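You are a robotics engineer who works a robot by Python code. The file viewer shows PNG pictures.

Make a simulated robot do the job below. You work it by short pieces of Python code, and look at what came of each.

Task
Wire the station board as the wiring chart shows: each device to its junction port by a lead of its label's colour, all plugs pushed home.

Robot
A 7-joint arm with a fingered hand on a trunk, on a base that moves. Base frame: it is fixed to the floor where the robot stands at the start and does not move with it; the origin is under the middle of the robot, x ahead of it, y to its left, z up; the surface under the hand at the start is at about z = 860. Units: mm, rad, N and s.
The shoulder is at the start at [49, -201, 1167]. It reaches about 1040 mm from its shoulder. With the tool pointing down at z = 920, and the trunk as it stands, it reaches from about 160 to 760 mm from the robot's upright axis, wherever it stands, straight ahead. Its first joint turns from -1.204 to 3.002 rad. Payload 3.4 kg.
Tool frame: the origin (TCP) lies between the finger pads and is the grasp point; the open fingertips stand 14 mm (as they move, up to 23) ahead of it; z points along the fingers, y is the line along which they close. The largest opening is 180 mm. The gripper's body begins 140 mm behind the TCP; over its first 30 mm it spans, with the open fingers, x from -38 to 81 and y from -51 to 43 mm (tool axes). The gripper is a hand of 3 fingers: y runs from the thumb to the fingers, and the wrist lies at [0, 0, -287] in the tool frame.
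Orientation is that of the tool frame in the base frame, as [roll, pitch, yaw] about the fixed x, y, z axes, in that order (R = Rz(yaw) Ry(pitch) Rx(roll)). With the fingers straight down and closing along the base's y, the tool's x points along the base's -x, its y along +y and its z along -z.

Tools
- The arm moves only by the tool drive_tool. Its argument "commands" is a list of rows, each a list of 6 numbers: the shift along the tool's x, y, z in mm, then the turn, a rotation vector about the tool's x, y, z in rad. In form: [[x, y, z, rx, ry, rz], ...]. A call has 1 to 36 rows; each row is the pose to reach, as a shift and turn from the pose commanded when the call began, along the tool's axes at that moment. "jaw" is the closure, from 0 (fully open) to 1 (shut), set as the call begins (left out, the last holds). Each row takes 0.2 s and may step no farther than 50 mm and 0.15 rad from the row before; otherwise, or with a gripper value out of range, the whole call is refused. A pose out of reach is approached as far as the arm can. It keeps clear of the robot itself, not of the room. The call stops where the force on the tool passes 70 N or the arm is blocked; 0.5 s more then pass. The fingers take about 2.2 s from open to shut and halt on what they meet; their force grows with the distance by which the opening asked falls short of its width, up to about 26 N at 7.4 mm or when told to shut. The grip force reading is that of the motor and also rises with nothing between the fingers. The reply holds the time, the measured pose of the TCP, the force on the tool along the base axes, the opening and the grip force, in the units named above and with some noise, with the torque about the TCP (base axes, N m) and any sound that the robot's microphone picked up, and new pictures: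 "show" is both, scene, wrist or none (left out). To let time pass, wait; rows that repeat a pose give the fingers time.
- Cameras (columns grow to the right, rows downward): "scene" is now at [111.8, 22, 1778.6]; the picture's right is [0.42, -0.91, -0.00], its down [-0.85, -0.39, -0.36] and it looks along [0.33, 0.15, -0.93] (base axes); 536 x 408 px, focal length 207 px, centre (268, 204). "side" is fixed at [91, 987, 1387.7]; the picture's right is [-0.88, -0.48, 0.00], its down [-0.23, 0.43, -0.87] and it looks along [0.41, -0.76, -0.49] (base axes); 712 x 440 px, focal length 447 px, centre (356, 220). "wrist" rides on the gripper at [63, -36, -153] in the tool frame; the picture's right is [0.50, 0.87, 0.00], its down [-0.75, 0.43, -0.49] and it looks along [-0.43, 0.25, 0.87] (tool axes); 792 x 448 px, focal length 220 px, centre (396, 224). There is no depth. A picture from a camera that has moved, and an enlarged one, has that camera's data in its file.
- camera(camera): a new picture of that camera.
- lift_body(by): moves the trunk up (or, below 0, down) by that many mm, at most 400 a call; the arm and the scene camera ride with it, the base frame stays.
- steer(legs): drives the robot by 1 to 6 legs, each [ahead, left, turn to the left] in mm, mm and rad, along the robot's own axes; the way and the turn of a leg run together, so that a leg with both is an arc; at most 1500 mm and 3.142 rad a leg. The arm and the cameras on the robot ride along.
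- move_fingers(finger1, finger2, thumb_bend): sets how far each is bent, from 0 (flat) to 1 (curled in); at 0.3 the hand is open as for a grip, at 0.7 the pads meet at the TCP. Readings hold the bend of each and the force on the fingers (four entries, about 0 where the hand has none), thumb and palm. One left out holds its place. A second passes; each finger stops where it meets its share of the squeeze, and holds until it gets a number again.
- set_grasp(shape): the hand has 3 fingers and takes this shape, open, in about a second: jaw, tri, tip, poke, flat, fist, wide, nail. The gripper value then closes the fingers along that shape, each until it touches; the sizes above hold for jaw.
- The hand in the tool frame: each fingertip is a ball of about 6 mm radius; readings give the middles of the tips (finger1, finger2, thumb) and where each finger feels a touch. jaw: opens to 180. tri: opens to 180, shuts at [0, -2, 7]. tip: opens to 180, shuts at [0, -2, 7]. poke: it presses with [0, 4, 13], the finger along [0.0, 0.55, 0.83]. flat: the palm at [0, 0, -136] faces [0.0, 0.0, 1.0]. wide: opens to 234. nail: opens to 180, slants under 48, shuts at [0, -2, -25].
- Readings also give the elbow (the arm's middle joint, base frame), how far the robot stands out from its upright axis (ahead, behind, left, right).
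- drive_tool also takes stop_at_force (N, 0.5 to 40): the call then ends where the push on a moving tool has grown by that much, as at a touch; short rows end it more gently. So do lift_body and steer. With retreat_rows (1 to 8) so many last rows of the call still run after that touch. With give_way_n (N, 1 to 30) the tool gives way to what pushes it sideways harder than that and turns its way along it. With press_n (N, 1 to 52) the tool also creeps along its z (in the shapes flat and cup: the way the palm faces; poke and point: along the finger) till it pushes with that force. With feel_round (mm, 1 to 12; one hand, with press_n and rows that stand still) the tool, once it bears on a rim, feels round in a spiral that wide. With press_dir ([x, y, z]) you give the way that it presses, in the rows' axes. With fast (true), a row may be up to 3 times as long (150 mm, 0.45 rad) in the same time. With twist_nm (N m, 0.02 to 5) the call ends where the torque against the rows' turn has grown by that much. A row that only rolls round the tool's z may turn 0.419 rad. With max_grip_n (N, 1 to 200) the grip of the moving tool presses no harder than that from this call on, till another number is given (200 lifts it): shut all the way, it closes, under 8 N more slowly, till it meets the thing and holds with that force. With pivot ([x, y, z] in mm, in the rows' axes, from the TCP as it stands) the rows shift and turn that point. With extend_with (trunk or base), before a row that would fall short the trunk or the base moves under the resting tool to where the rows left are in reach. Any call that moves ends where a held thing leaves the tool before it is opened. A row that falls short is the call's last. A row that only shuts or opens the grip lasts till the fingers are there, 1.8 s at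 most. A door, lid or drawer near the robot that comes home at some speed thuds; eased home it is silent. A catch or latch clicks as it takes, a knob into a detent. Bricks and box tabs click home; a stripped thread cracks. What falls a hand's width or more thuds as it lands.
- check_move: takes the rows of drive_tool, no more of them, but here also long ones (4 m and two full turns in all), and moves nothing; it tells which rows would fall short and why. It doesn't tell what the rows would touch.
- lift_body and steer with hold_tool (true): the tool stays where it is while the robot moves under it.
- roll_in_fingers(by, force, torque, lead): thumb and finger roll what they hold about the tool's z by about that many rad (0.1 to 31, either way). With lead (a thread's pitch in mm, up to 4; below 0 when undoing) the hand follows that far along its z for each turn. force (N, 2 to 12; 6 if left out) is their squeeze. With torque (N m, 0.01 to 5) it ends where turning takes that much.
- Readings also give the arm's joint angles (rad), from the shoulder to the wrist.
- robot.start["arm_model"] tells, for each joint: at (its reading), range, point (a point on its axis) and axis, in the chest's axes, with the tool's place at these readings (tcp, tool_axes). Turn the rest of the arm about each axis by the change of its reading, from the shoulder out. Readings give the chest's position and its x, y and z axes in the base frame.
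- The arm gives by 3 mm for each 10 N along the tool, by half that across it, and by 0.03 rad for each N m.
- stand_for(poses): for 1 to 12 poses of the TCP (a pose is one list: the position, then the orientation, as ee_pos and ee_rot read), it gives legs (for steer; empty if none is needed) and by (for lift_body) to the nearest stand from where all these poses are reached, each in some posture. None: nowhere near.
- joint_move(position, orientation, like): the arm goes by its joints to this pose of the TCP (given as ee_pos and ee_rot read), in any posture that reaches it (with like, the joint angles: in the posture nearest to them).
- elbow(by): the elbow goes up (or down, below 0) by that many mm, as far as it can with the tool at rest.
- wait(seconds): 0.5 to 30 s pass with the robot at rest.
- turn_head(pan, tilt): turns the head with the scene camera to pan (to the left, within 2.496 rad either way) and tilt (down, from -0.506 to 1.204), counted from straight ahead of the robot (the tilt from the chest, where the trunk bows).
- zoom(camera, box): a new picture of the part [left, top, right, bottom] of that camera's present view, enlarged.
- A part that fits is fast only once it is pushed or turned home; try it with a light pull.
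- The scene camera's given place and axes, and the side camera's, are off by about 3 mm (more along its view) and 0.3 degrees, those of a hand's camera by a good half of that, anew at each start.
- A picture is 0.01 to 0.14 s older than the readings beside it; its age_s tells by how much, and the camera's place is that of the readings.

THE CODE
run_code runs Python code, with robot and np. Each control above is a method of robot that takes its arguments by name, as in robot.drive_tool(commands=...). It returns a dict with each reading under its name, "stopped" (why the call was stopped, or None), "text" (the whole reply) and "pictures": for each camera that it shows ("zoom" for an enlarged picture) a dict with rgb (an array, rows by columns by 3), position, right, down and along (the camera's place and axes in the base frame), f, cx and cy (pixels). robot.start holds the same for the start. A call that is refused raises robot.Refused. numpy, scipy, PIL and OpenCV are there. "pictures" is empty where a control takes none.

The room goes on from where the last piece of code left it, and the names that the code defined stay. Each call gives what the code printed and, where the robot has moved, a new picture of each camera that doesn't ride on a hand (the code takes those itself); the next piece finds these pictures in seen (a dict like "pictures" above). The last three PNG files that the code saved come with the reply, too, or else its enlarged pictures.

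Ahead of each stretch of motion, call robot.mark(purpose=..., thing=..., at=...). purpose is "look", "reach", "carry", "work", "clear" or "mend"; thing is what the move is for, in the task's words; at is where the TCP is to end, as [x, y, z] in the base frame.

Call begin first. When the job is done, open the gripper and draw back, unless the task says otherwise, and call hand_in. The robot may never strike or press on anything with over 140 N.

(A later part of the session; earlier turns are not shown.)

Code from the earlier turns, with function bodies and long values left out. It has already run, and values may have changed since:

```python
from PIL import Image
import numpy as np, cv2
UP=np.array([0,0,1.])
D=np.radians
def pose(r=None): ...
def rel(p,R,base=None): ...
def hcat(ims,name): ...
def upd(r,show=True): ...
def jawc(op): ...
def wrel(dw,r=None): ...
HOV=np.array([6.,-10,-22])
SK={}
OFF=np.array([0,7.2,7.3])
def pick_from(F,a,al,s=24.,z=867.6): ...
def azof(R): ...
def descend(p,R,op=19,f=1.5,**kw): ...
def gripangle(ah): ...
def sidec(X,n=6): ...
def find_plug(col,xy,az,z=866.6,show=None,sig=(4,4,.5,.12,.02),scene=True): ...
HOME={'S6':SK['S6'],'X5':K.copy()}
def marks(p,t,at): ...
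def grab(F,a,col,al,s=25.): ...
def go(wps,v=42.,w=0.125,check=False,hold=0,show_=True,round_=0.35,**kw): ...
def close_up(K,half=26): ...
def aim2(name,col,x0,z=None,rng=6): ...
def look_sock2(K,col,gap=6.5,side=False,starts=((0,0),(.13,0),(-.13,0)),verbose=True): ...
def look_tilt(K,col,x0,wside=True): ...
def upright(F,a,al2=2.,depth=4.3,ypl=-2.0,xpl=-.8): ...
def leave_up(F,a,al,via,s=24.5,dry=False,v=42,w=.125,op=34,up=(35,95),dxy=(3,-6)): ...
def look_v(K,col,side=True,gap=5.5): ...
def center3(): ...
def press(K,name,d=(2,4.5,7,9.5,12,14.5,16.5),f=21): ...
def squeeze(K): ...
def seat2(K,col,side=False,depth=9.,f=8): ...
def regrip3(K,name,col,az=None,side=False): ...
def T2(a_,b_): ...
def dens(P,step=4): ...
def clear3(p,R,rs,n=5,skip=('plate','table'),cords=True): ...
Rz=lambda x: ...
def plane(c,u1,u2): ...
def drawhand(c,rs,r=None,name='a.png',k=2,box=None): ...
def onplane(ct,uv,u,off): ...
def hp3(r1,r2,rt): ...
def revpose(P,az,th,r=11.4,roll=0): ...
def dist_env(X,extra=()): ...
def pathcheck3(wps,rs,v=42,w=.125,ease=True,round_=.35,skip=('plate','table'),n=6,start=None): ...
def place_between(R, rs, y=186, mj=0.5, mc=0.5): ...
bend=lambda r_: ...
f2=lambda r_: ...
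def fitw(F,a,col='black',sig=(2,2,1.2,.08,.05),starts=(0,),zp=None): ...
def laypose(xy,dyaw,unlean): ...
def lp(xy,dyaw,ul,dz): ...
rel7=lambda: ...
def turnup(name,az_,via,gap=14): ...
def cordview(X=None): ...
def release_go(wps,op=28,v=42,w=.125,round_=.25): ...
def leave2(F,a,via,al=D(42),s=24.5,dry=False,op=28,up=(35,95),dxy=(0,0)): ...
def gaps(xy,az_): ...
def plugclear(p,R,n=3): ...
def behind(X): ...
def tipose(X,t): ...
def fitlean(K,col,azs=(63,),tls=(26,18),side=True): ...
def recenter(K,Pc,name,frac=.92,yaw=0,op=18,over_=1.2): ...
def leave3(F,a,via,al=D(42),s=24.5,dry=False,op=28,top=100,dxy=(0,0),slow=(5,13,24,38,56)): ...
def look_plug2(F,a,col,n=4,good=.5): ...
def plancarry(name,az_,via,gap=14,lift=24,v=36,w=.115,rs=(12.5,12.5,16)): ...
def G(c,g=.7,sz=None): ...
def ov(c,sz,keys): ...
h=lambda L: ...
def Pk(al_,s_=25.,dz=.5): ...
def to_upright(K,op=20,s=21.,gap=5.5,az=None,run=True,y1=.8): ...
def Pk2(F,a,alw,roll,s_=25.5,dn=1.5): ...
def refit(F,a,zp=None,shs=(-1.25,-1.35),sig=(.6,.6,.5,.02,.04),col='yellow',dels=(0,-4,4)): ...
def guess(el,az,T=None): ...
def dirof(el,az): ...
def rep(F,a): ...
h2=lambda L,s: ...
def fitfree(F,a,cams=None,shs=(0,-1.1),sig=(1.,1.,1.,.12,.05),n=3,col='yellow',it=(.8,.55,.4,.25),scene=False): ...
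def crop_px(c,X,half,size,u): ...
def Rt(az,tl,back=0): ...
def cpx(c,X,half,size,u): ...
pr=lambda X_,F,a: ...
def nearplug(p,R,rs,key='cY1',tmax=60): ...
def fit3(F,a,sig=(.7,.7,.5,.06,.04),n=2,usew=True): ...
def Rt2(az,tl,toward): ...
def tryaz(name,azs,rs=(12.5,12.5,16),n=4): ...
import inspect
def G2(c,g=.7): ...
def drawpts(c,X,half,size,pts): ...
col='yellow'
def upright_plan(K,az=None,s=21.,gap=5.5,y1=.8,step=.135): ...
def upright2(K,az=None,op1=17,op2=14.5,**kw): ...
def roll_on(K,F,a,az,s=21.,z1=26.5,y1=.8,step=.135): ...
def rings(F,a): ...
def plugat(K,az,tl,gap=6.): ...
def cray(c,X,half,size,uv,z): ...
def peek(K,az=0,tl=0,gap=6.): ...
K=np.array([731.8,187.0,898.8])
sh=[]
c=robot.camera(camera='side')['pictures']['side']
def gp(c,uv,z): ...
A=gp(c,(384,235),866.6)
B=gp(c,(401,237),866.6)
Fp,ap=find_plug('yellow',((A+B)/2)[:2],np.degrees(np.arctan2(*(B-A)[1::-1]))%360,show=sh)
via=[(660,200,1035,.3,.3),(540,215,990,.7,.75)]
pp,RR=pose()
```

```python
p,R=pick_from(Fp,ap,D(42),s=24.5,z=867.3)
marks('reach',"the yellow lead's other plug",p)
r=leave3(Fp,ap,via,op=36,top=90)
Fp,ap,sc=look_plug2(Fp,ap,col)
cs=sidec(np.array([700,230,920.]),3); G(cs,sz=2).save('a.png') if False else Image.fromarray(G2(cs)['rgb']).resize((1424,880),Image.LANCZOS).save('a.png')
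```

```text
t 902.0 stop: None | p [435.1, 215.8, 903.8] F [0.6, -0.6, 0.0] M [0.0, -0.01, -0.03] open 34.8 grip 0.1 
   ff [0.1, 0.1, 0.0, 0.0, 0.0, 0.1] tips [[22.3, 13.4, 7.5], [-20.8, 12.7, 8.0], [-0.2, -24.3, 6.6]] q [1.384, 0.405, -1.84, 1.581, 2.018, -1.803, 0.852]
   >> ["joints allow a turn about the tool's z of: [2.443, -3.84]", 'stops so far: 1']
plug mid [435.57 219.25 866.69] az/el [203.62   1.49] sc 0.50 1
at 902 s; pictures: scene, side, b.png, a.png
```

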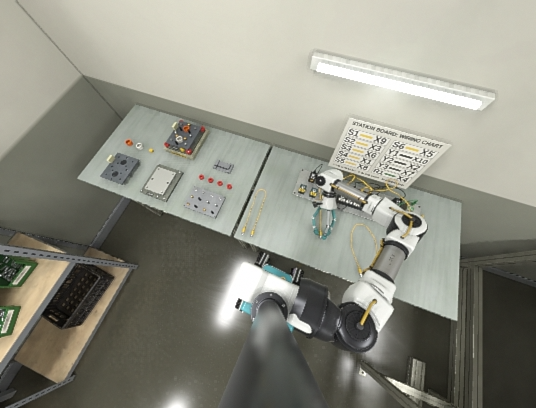

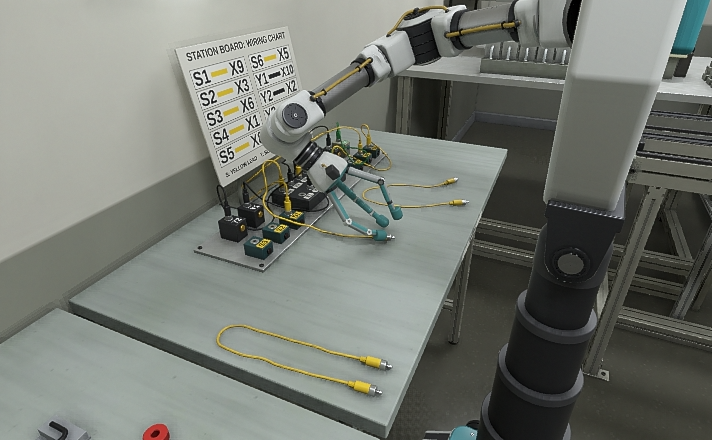

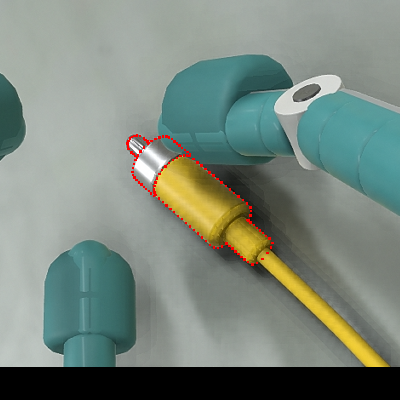

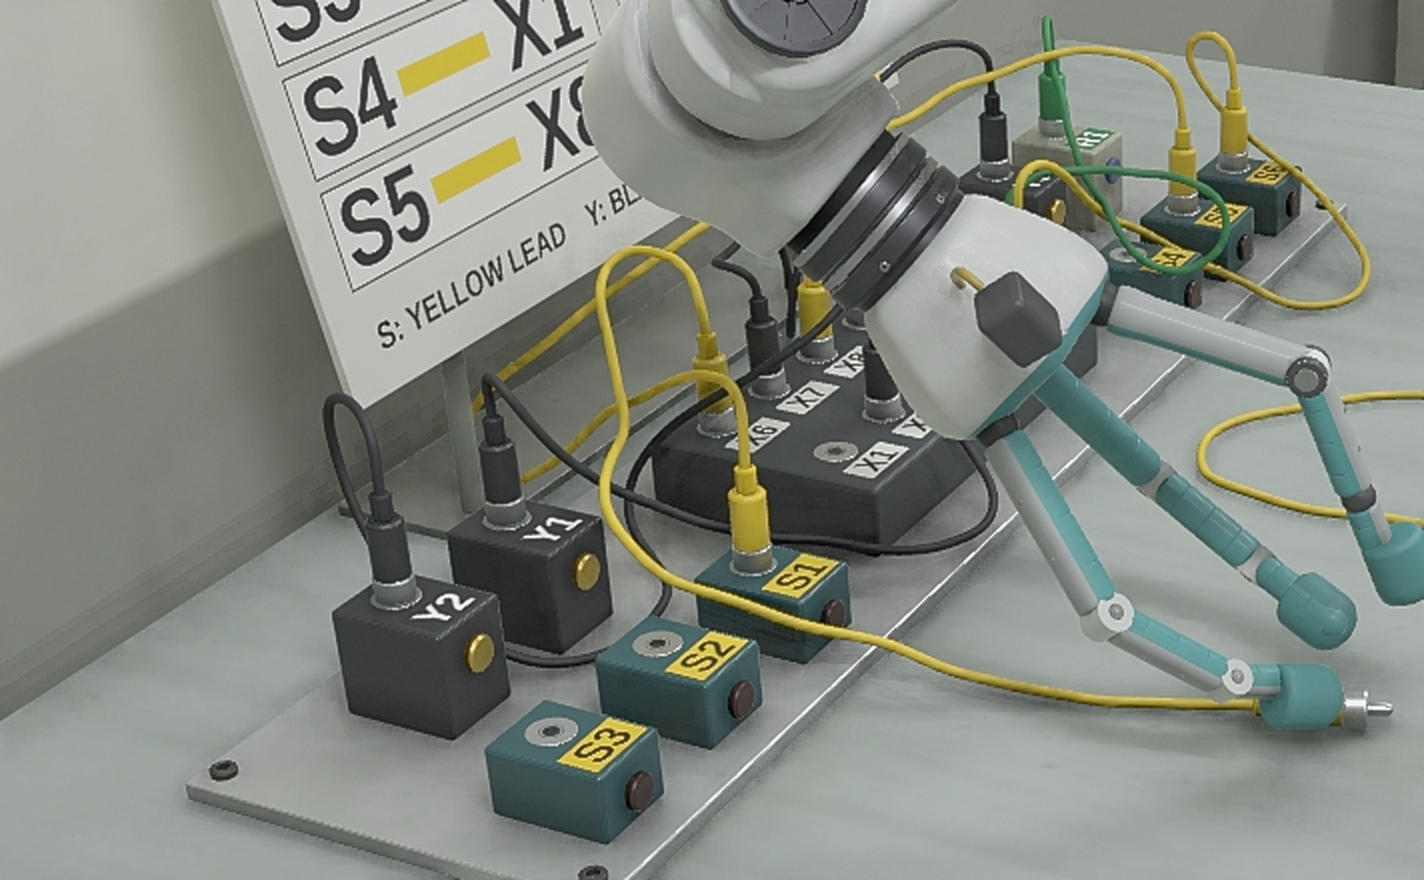

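```python
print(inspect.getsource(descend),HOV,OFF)
Fp2,ap2,sc=look_plug2(Fp,ap,col)
if np.linalg.norm(Fp2-Fp)<1:
    p,R=pick_from(Fp2,ap2,D(42),s=24.5,z=867.3); marks('reach',"the yellow lead's other plug",p)
    xh,Fh,ah,ga=grab(Fp2,ap2,col,D(42),s=24.5)
```

```text
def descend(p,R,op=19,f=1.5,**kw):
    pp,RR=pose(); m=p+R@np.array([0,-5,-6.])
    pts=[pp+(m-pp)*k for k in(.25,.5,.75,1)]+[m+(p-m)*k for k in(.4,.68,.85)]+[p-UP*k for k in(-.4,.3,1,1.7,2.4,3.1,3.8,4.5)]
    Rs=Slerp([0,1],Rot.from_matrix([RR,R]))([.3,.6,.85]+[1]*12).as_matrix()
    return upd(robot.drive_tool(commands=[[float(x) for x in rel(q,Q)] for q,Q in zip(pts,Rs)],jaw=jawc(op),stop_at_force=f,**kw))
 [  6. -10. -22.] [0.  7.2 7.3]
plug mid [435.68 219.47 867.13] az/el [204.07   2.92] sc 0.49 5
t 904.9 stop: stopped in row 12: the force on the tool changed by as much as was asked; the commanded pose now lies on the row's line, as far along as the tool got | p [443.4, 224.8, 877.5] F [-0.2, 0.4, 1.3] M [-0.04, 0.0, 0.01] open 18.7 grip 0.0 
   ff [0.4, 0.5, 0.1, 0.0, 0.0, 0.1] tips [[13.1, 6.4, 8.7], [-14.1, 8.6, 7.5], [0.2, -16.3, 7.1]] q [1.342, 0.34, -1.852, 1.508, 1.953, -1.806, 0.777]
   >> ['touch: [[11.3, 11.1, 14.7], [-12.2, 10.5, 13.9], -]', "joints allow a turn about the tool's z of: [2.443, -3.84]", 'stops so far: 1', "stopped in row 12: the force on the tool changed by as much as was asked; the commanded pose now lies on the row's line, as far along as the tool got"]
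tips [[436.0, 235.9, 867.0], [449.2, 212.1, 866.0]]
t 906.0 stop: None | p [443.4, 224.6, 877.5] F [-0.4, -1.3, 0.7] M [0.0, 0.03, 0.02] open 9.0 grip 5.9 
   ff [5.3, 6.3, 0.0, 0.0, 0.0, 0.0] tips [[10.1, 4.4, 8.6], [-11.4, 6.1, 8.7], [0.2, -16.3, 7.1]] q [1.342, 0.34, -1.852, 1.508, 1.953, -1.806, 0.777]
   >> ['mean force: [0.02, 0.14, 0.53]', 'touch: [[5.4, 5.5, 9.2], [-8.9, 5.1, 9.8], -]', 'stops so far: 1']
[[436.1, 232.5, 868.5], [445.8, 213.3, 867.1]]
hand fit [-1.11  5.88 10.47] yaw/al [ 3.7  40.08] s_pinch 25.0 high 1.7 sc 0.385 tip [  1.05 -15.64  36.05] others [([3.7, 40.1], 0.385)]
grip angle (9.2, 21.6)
at 906 s; pictures: scene, side, b.png, a.png
```

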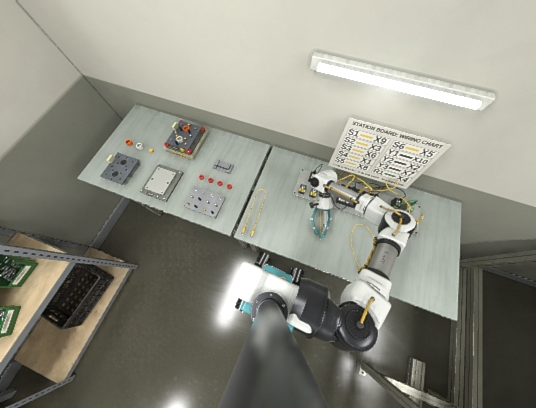

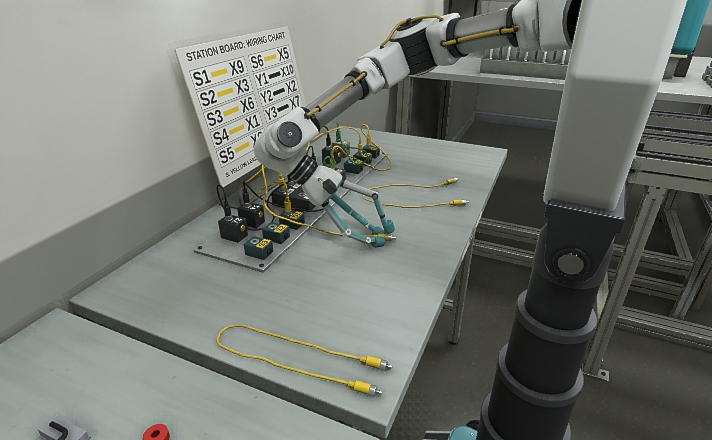

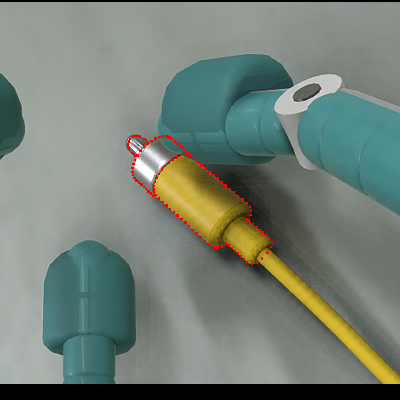

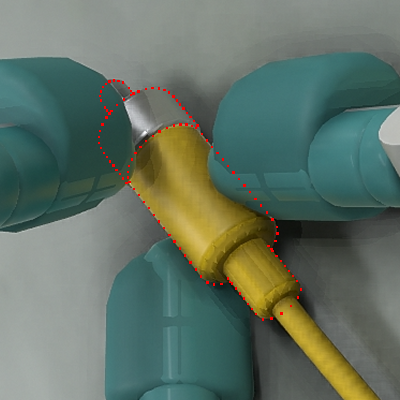

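```python
Fh_,ah_=Fh,ah
print(SK['S3'],HOME)
tryaz('S3',[135,150,165,180,200,220])
```

```text
[643.76 401.57 895.5 ] {'S6': array([ 686.83, -197.5 ,  896.  ]), 'X5': array([686.98,  23.73, 898.94]), 'R1': array([ 771.62, -158.24,  911.56]), 'Y3': array([767.86, -92.81, 911.96]), 'X4': array([684.1,  63.1, 899.6]), 'S5': array([ 683.8, -131.5,  895.8]), 'X2': array([678.8, 145.3, 899.3]), 'Y2': array([733.91, 375.74, 911.7 ]), 'Y1': array([738.83, 311.42, 911.7 ]), 'X10': array([743.5,  29. , 899.2]), 'X8': array([736.7, 107.5, 898.7]), 'X7': array([733.86, 147.86, 898.9 ]), 'X9': array([740. ,  69. , 898.9]), 'S1': array([653. , 271.8, 895.5]), 'X6': array([731.8, 187. , 898.8])}
135 every seat [(46.6, 'S2', 'f2_0'), (49.5, 'Y2', 'f1_0'), (76.7, 'plugY2', 'f1_2'), (93.4, 'Y1', 'f2_0')] 
      up [(36.1, 'S2', 'f2_0'), (36.2, 'Y2', 'f1_2'), (47.0, 'plugY2', 'f1_7')]
150 every seat [(45.1, 'S2', 'f2_0'), (52.5, 'Y2', 'f1_0'), (80.5, 'plugY2', 'f1_0'), (90.9, 'Y1', 'f2_0')] 
      up [(35.5, 'S2', 'f2_0'), (40.6, 'Y2', 'f1_2'), (57.2, 'plugY2', 'f1_6')]
165 every seat [(43.9, 'S2', 'f2_0'), (55.6, 'Y2', 'f1_0'), (83.0, 'plugY2', 'f2_0'), (88.4, 'Y1', 'f2_0')] 
      up [(35.7, 'S2', 'f2_0'), (45.3, 'Y2', 'f1_1'), (66.1, 'Y1', 'f2_5')]
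180 every seat [(43.2, 'S2', 'f2_0'), (55.6, 'Y2', 'f2_0'), (80.5, 'plugY2', 'f2_0'), (85.6, 'Y1', 'f2_1')] 
      up [(36.6, 'S2', 'f2_0'), (44.3, 'Y2', 'f2_2'), (55.8, 'plugY2', 'f2_6')]
200 every seat [(37.3, 'S2', 'th_2'), (52.3, 'Y2', 'f2_0'), (75.1, 'plugY2', 'f2_4'), (80.1, 'Y1', 'f2_3')] 
      up [(38.1, 'Y2', 'f2_3'), (39.0, 'S2', 'f2_0'), (42.9, 'plugY2', 'f2_7')]
220 every seat [(27.7, 'S2', 'th_4'), (49.3, 'Y2', 'f2_0'), (64.8, 'plugY2', 'f2_5'), (75.3, 'Y1', 'f2_5')] 
      up [(33.7, 'Y2', 'f2_3'), (36.2, 'plugY2', 'f2_8'), (40.1, 'S2', 'th_0')]
at 906 s; pictures: scene, side
```

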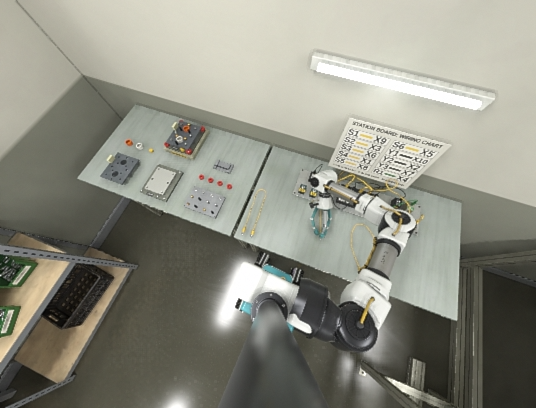

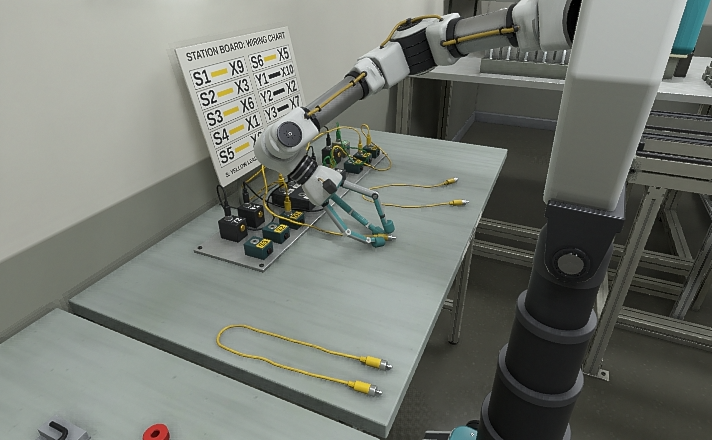

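```python
wps=plancarry('S3',188,[(470,275,930,.25,.2),(550,365,972,.65,.6),('r',-22,-3,22,.95,.95)])
print([w[0].round().tolist() for w in wps])
```

```text
seated [(12.5, 'S3', 'th_0'), (42.0, 'S2', 'th_0'), (54.3, 'Y2', 'f2_0'), (79.2, 'plugY2', 'f2_0'), (83.5, 'Y1', 'f2_2')] [(-3.5, 'S3', 0), (23.5, 'plate', 0), (38.6, 'S2', 1)]
upright [(32.7, 'S2', 'f2_1'), (37.9, 'Y2', 'f2_3'), (48.8, 'plugY2', 'f2_8'), (56.8, 'Y1', 'f2_5')]
16 rows; [(30.5, 'S3', 'th_0', 0.98), (51.4, 'S2', 'th_0', 0.98), (55.4, 'cS1@24', 'palm', 0.0), (61.7, 'Y2', 'f2_0', 0.98), (62.4, 'plugS1', 'palm', 0.0)] every row is in reach
plug [(14.5, 'S3', 0), (21.4, 'S3', 0), (33.3, 'S3', 0)]
[[445.0, 228.0, 902.0], [470.0, 275.0, 930.0], [550.0, 365.0, 972.0], [610.0, 398.0, 969.0], [632.0, 401.0, 947.0]]
at 906 s; pictures: scene, side
```

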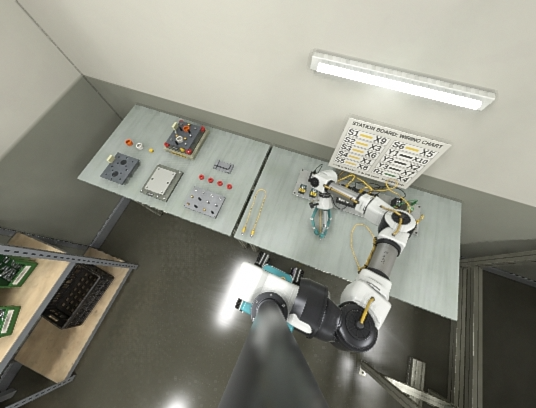

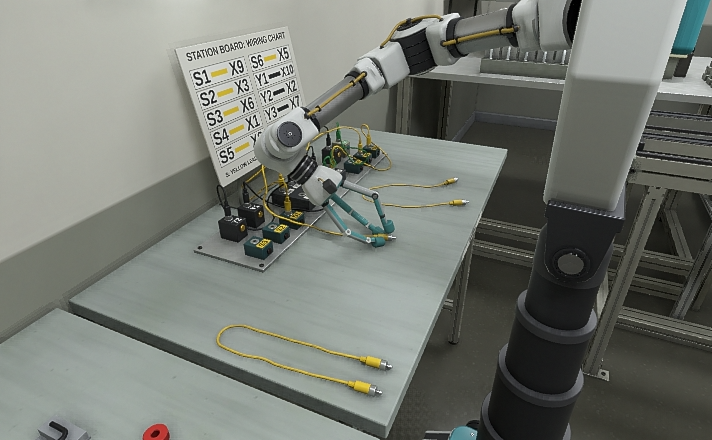

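```python
marks('carry','yellow lead plug to S3',wps[-1][0])
r=go(wps,v=36,w=.115); print('grip',gripangle(ah))
xh,Fh,ah,K=aim2('S3',col,xh)
cs=sidec(K+UP*30,4); Image.fromarray(G2(cs)['rgb']).resize((1424,880),Image.LANCZOS).save('b.png')
```

```text
t 909.8 stop: None | p [630.0, 402.7, 947.1] F [0.0, 0.6, 0.2] M [-0.02, 0.01, 0.0] open 9.2 grip 5.8 
   ff [5.5, 5.4, 0.0, 0.1, 0.0, 0.0] tips [[9.7, 6.5, 8.8], [-10.5, 7.1, 9.4], [0.2, -16.3, 7.1]] q [1.422, 0.344, -2.025, 2.079, 0.476, -1.426, 1.854]
   >> ['touch: [[5.9, 6.0, 9.1], [-7.3, 6.2, 9.0], -]', "joints allow a turn about the tool's z of: [2.618, -5.411]", 'stops so far: 1']
grip (-9.2, 20.2)
hand fit [([-0.5, 6.8, 9.8], [2.0, 40.9], [0.7, -15.1, 35.1], 0.449), ([-0.6, 7.0, 9.8], [2.3, 41.6], [0.7, -15.2, 34.8], 0.443)]
ring [642.76 402.47 895.5 ] 1.08 refined [642.76 402.47 895.5 ] radius 8.85 n 0 -> dz 0.0
tip-socket [-1.47  0.29 15.1 ] axis [0.01 0.03 1.  ]
at 910 s; pictures: scene, side, a.png, b.png
```

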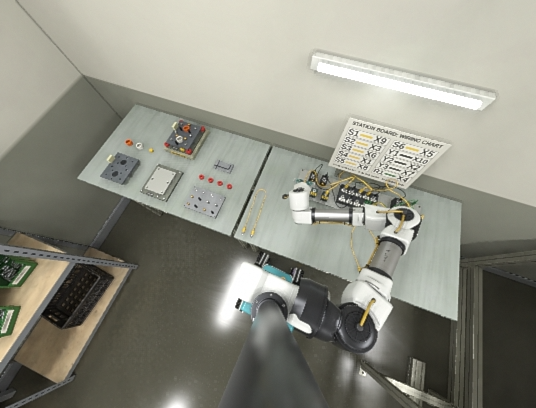

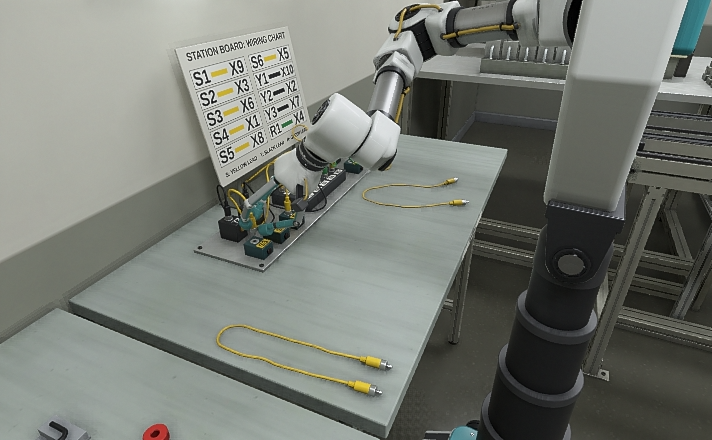

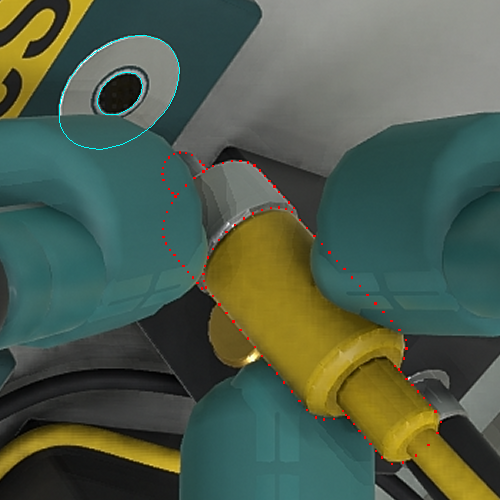

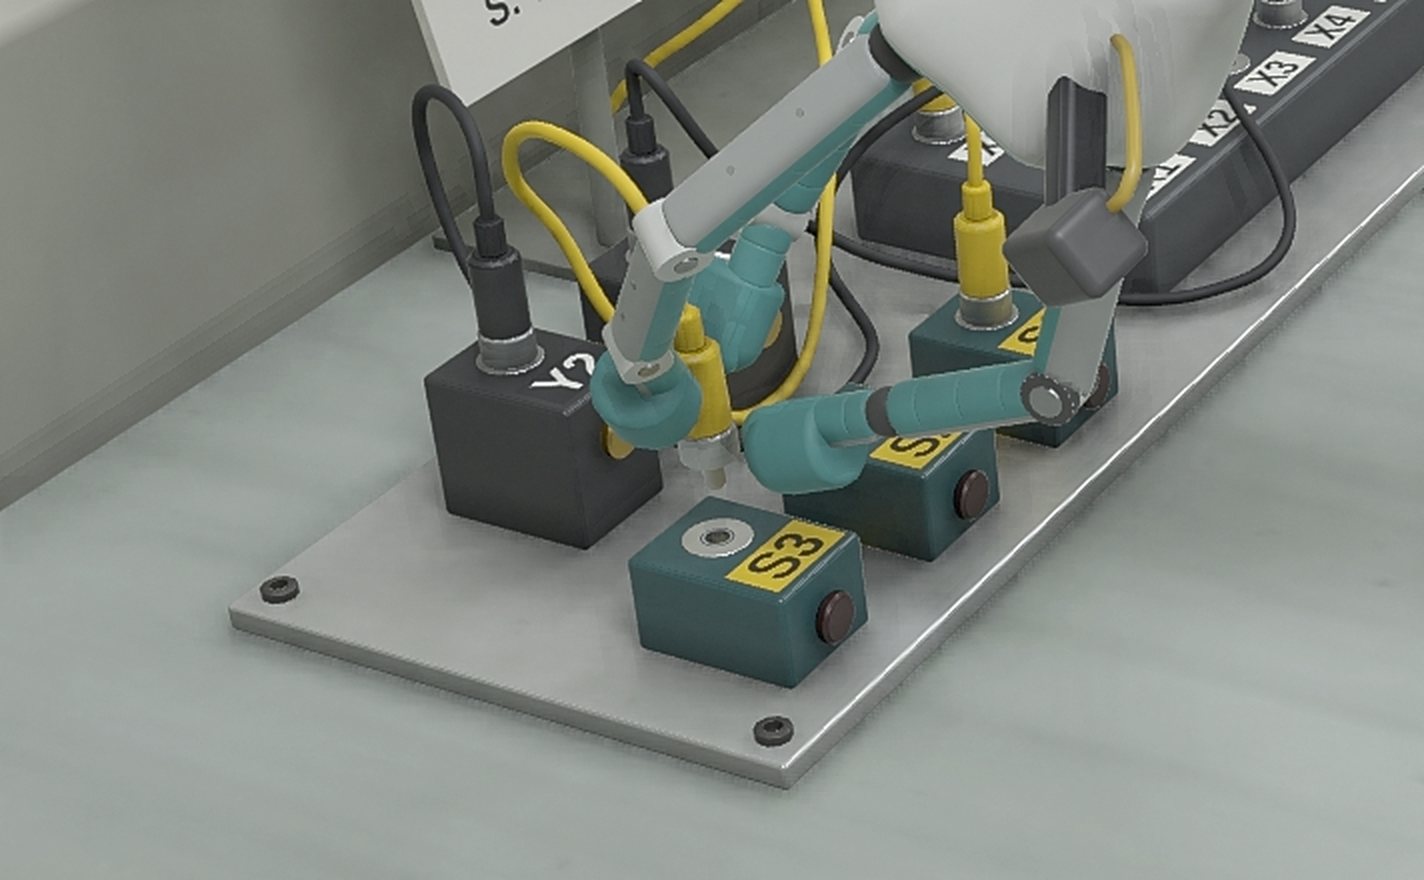

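```python
marks('carry','yellow lead plug into S3',pose()[0]-UP*20)
ok,F,a=seat2(K,col,side=True); print(ok)
```

```text
t 912.2 stop: None | p [632.1, 400.7, 925.6] F [-0.6, 0.0, 4.9] M [0.02, -0.08, 0.02] open 11.0 grip 6.7 
   ff [6.5, 6.3, 0.1, 0.1, 0.0, 0.1] tips [[10.0, 8.8, 9.1], [-12.2, 9.3, 10.0], [0.2, -16.3, 7.1]] q [1.374, 0.354, -2.044, 2.049, 0.401, -1.396, 1.869]
   >> ['touch: [[5.7, 7.8, 9.2], [-8.0, 9.0, 8.4], -]', "joints allow a turn about the tool's z of: [2.618, -5.411]", 'stops so far: 1']
tip-socket (rigid) [ 1.12 -1.   -6.24]
  off [ 0.1 -0.3] gap 6.7 tilt [ 2.8 -0.4] neck-K [ 2.3 -0.6 44.6] sc 0.834
grip (-13.0, 22.2)
True
at 912 s; pictures: scene, side, a.png
```

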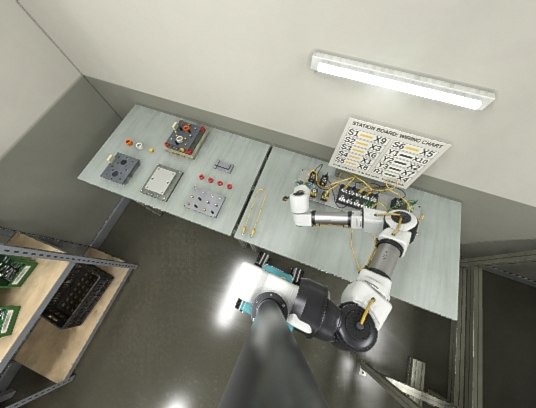

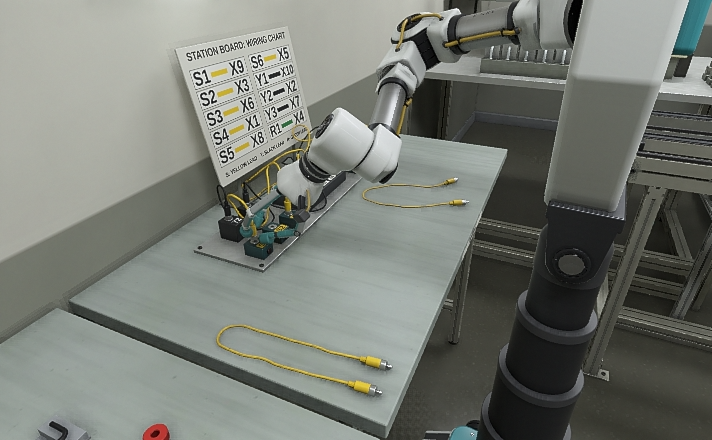

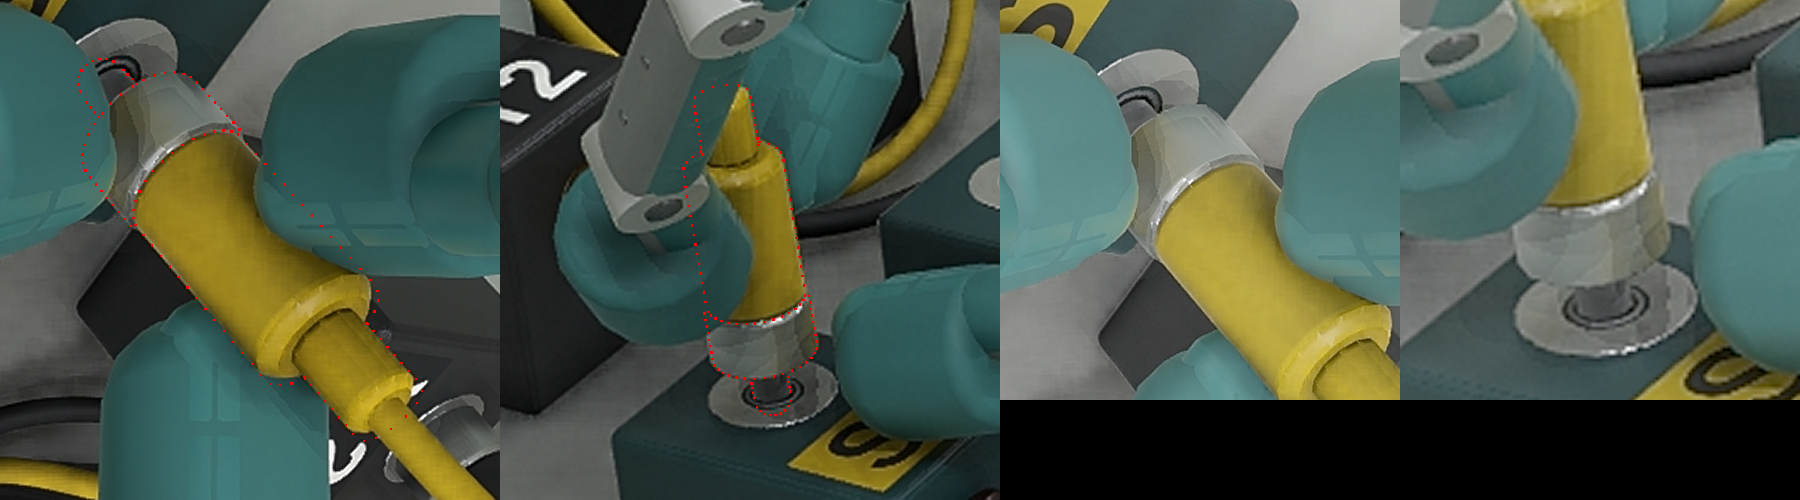

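```python
def upright3(K,col,az=None,op1=16.5,s=19.5,y1=-.3):
    az=azof(pose()[1]) if az is None else az
    p1,p2=upright_plan(K,az,s=s,y1=y1)
    r=upd(robot.drive_tool(commands=[[float(x) for x in rel(*q)] for q in p1],jaw=jawc(op1),max_grip_n=22))
    F,a,im=look_sock2(K,col,gap=6,side=True,starts=((0,0),)); hcat(im+close_up(K,22),'b.png'); pp,RR=pose(); print('axis pt in tool',RR.T@(F+20*a-pp),center3())
    ok=(F-K)[2]<8.3 and np.hypot(*a[:2])<.16 and np.hypot(*(F-K)[:2])<2.5
    return ok,F,a,az
marks('work','plug in S3: take it upright',K+UP*33)
ok,F,a,az=upright3(K,col); print(ok)
if ok:
    pl=roll_on(K,F,a,az,s=20,z1=25.3,y1=.3); r=upd(robot.drive_tool(commands=[[float(x) for x in rel(*q)] for q in pl])); print(center3()); cw,cs=peek(K)
```

```text
t 913.3 stop: None | p [638.9, 401.6, 927.5] F [0.1, 0.2, -0.9] M [0.04, 0.03, 0.02] open 15.8 grip 0.1 
   ff [0.0, 0.0, 0.1, 0.1, 0.1, 0.0] tips [[12.8, 8.7, 8.0], [-14.1, 10.2, 9.4], [-0.9, -15.4, 8.0]] q [1.445, 0.349, -1.965, 1.99, 0.723, -1.299, 1.728]
   >> ["joints allow a turn about the tool's z of: [2.793, -5.236]", 'stops so far: 1']
  off [ 0.6 -0.7] gap 7.3 tilt [ 3.9 -0.9] neck-K [ 3.7 -1.4 45.2] sc 0.802
axis pt in tool [-1.1   3.07  7.25] (array([-1.14,  0.68]), np.float64(16.081646297161033))
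True
t 915.2 stop: None | p [642.1, 402.3, 928.8] F [0.0, 0.0, 0.0] M [0.03, 0.0, -0.01] open 17.5 grip 0.2 
   ff [0.0, 0.1, 0.0, 0.0, 0.0, 0.0] tips [[11.9, 6.5, 6.8], [-13.0, 8.3, 6.8], [-0.9, -15.4, 8.0]] q [1.499, 0.222, -1.777, 1.567, 1.494, -1.354, 1.218]
   >> ["joints allow a turn about the tool's z of: [1.745, -4.189]", 'stops so far: 1']
(array([-1.13, -0.58]), np.float64(14.824838926124539))
at 915 s; pictures: scene, side, b.png, a.png
```

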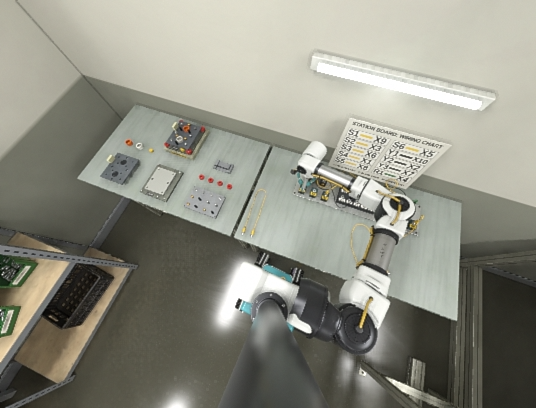

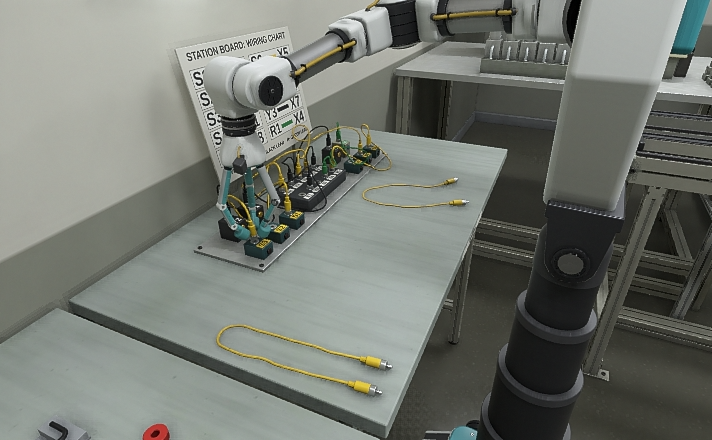

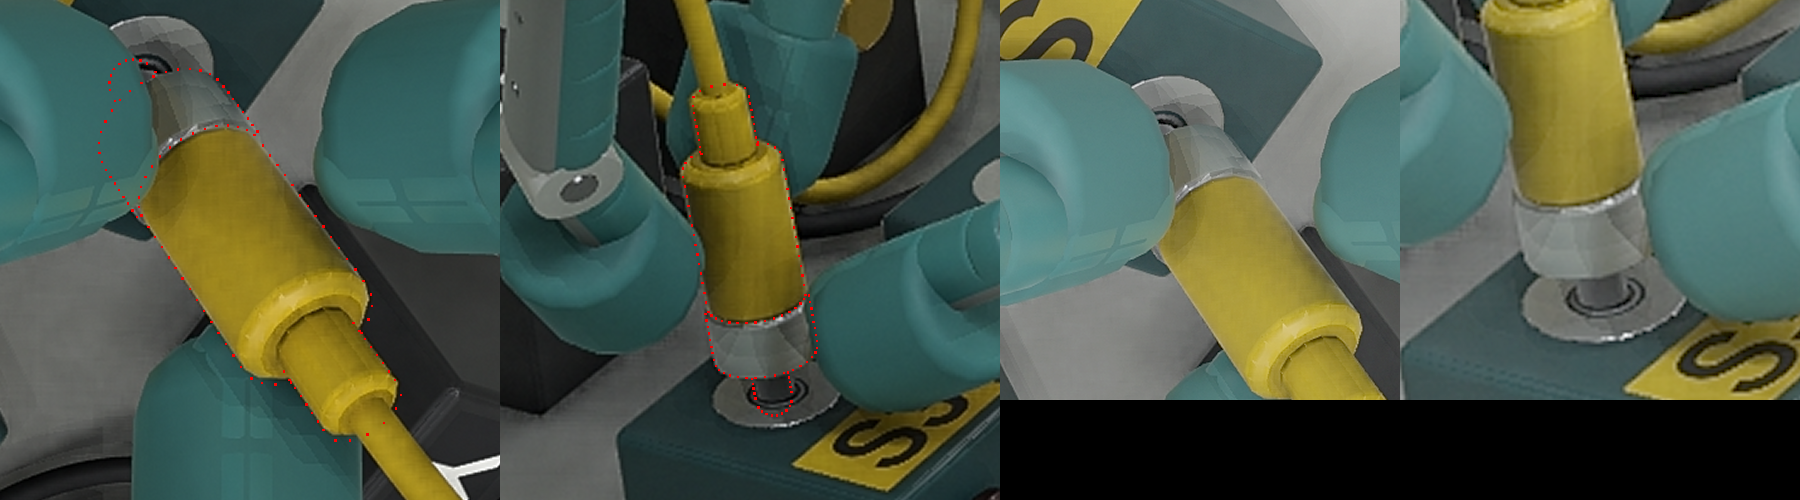

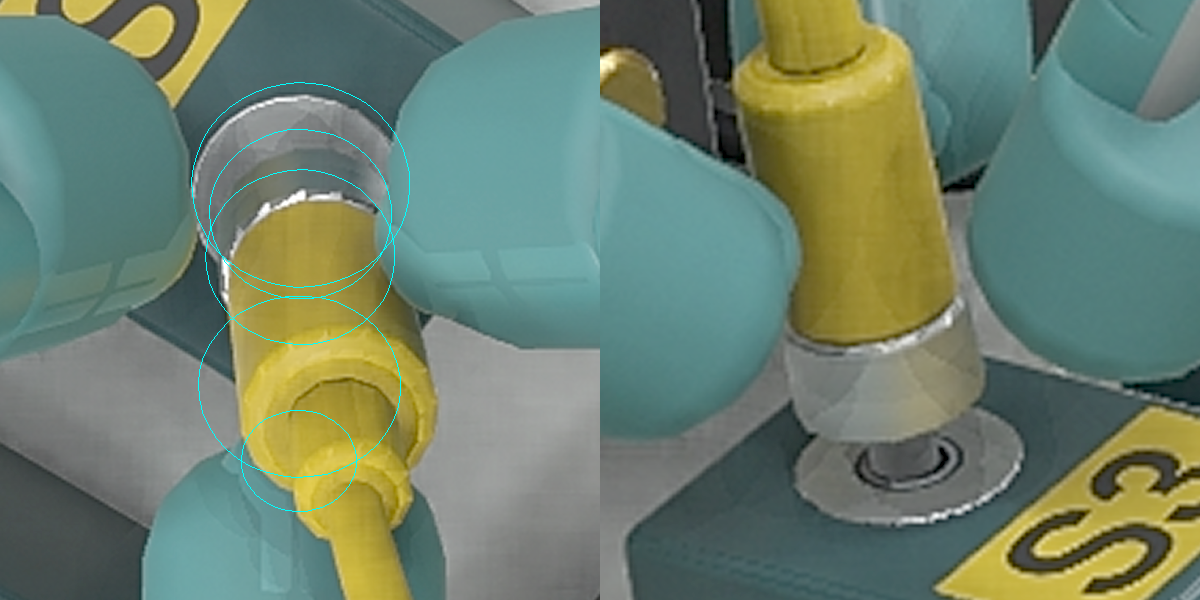

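```python
pp,RR=pose(); e=RR@np.array([-.5,3.8,0]); e[2]=0
r=upd(robot.drive_tool(commands=[wrel(e*.7),wrel(e)]))
r=upd(robot.drive_tool(commands=[wrel([0,0,0])],jaw=jawc(12),max_grip_n=22)); print(center3()); cw,cs=peek(K)
```

```text
t 916.0 stop: None | p [645.9, 402.2, 929.2] F [-0.8, 0.7, 0.3] M [0.03, 0.0, 0.0] open 17.6 grip 0.0 
   ff [0.1, 0.0, 0.0, 0.1, 0.0, 0.0] tips [[11.9, 6.5, 6.8], [-13.0, 8.3, 6.8], [-0.9, -15.4, 8.0]] q [1.501, 0.216, -1.777, 1.553, 1.497, -1.353, 1.21]
   >> ["joints allow a turn about the tool's z of: [1.745, -4.189]", 'stops so far: 1']
t 917.3 stop: None | p [645.9, 402.4, 929.0] F [0.3, -0.9, -0.4] M [-0.02, 0.02, -0.04] open 13.3 grip 7.0 
   ff [5.8, 5.7, 0.1, 0.0, 6.3, 0.1] tips [[8.2, 5.2, 6.2], [-8.5, 4.7, 6.3], [0.0, -11.8, 8.1]] q [1.499, 0.216, -1.777, 1.553, 1.496, -1.353, 1.21]
   >> ['mean force: [-0.23, 0.05, -0.13]', 'touch: [[5.7, 2.4, 6.1], [-6.0, 4.2, 5.2], [-0.2, -7.3, 7.4]]', "joints allow a turn about the tool's z of: [1.745, -4.189]", 'stops so far: 1']
(array([ 0.04, -1.34]), np.float64(10.45921969580265))
at 917 s; pictures: scene, side, a.png
```

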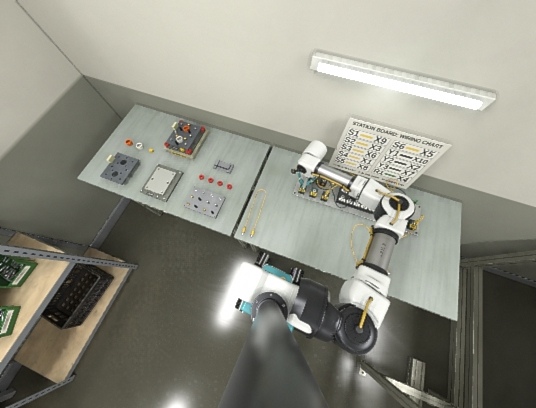

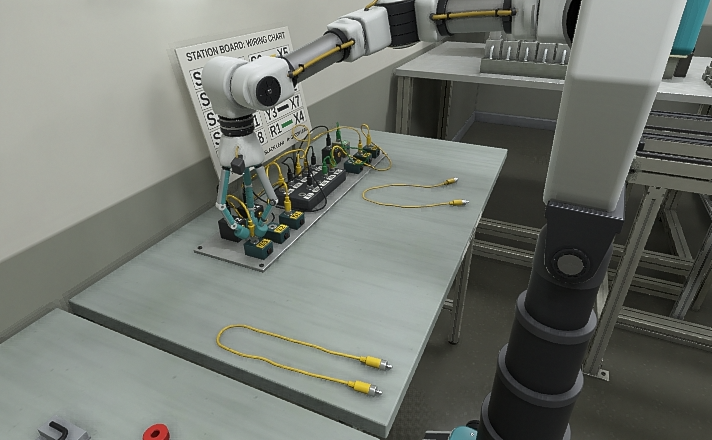

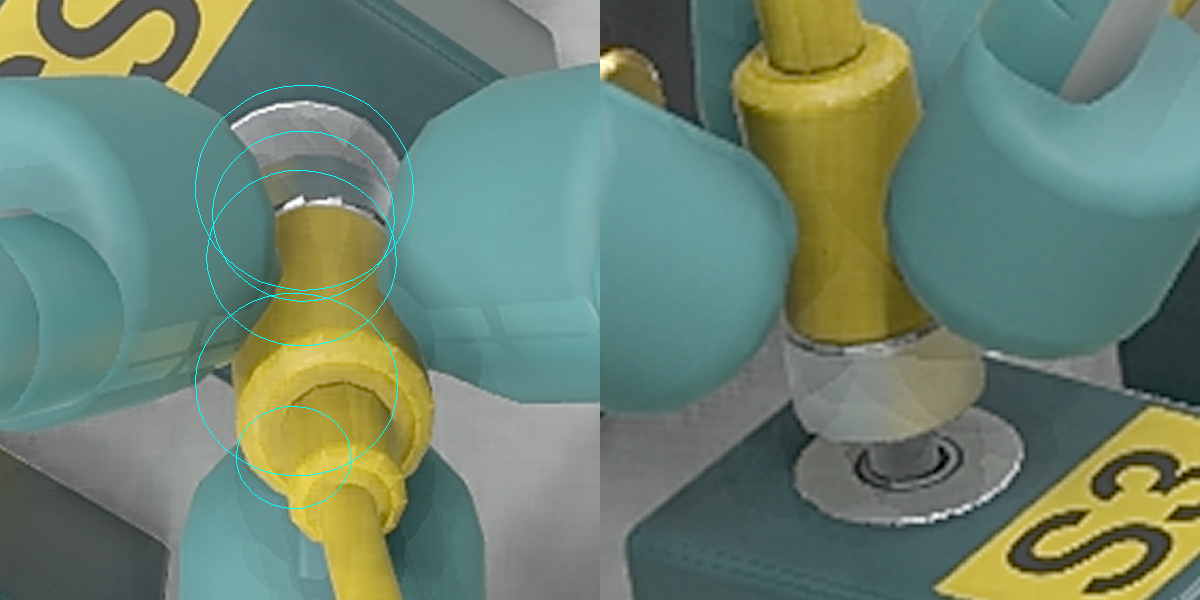

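```python
K=np.array([642.9,401.9,895.5]); marks('work','press the yellow plug home in S3',K+UP*26)
r=upd(robot.drive_tool(commands=[wrel([0,0,0])],jaw=1.0,max_grip_n=22)); c3,rad=center3(); print(c3,rad)
if abs(c3[0])<2 and -3.2<c3[1]<2: press(K,'S3')
cw,cs=peek(K,gap=0)
```

```text
t 918.3 stop: None | p [645.5, 403.3, 927.1] F [-1.4, 0.6, 0.3] M [0.02, 0.03, 0.0] open 13.8 grip 22.0 
   ff [18.6, 18.2, 0.0, 0.1, 20.4, 0.0] tips [[8.2, 5.2, 6.2], [-8.9, 5.0, 6.0], [-1.1, -10.2, 5.9]] q [1.499, 0.216, -1.777, 1.553, 1.496, -1.353, 1.21]
   >> ['mean force: [-0.76, -0.44, 0.03]', 'touch: [[6.0, 3.7, 5.9], [-6.4, 3.7, 6.4], [0.2, -7.3, 5.4]]', "joints allow a turn about the tool's z of: [1.745, -4.189]", 'stops so far: 1']
[-0.29 -0.18] 10.050723265022485
centre [-0.3 -0.2] r 10.1 to socket [-2.4 -1.1  0. ]
t 920.0 stop: None | p [644.5, 401.6, 921.4] F [-0.3, 0.1, 12.9] M [-0.01, -0.02, 0.01] open 15.5 grip 22.3 
   ff [22.1, 21.0, 0.0, 0.0, 23.3, 0.0] tips [[9.0, 5.4, 4.5], [-8.1, 5.1, 4.8], [0.2, -9.9, 5.2]] q [1.485, 0.218, -1.782, 1.552, 1.478, -1.34, 1.211]
   >> ['touch: [[5.8, 3.2, 4.9], [-4.6, 3.8, 4.6], [0.1, -7.0, 6.3]]', "joints allow a turn about the tool's z of: [1.745, -4.189]", 'heard: snap', 'stops so far: 1']
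S3 SNAP
at 920 s; pictures: scene, side, a.png
```

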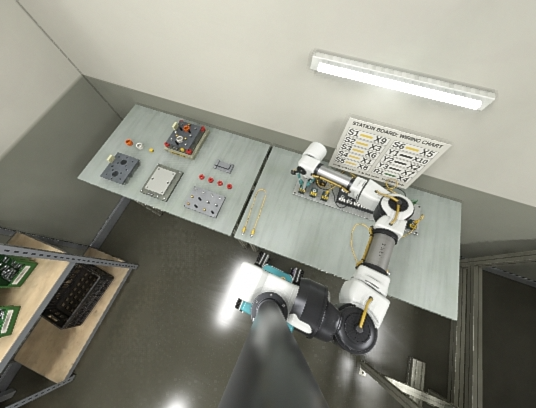

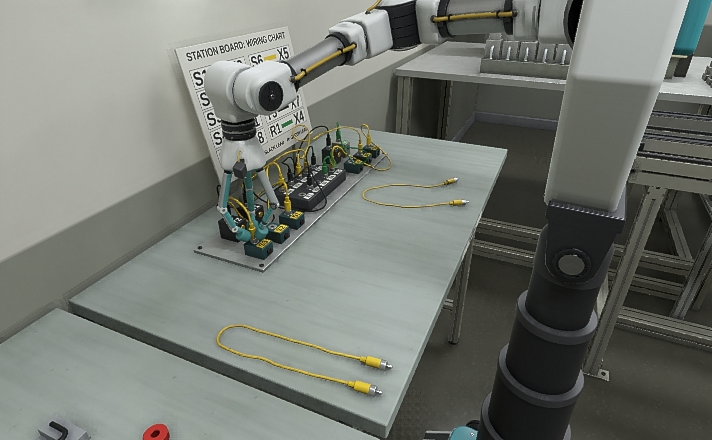

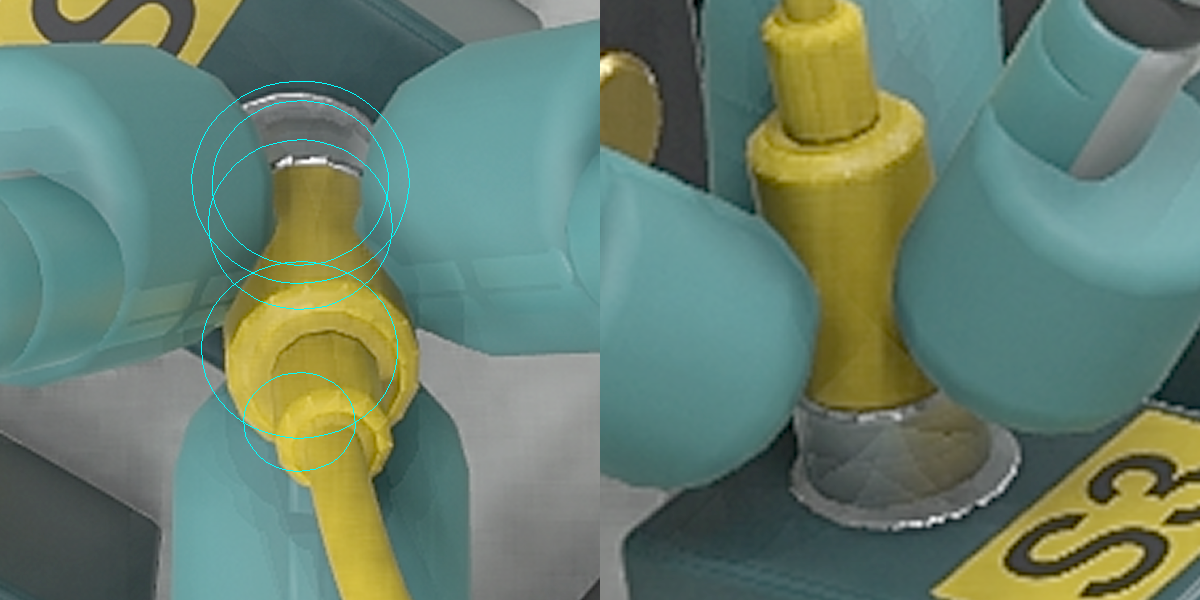

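```python
sh=[]; c=robot.camera(camera='side')['pictures']['side']; L1=[]
for uA,uB in (((360,359),(390,366)),((350,384),(380,393))):
    A=gp(c,uA,866.6); B=gp(c,uB,866.6); az0=np.degrees(np.arctan2(*(B-A)[1::-1]))%360
    L1.append(find_plug('yellow',((A+B)/2)[:2],az0,show=sh))
cordview(); hcat(sh,'c.png')
for Fp,ap in L1:
    p,R=pick_from(Fp,ap,D(42),s=24.5,z=867.3); print(p, robot.check_move(commands=[[float(x) for x in rel(p,R)]])['text'])
```

```text
yellow mid [292.4 551.5 866.6] az 191.4 el 1.3 sc 1.04 [8.4 3.7]
yellow mid [285.4 599.9 865.9] az 187.1 el -1.1 sc 1.14 [6.2 3.2]
[301.3  553.3  877.54] every row is in reach
fingertips at the last pose, as now bent (base frame): [[298.0, 563.0, 863.0], [301.0, 546.0, 863.0], [290.0, 552.0, 875.0]]
[294.41 601.07 877.54] every row is in reach
fingertips at the last pose, as now bent (base frame): [[292.0, 611.0, 863.0], [294.0, 594.0, 863.0], [283.0, 601.0, 874.0]]
at 920 s; pictures: scene, side, a.png, b.png, c.png
```

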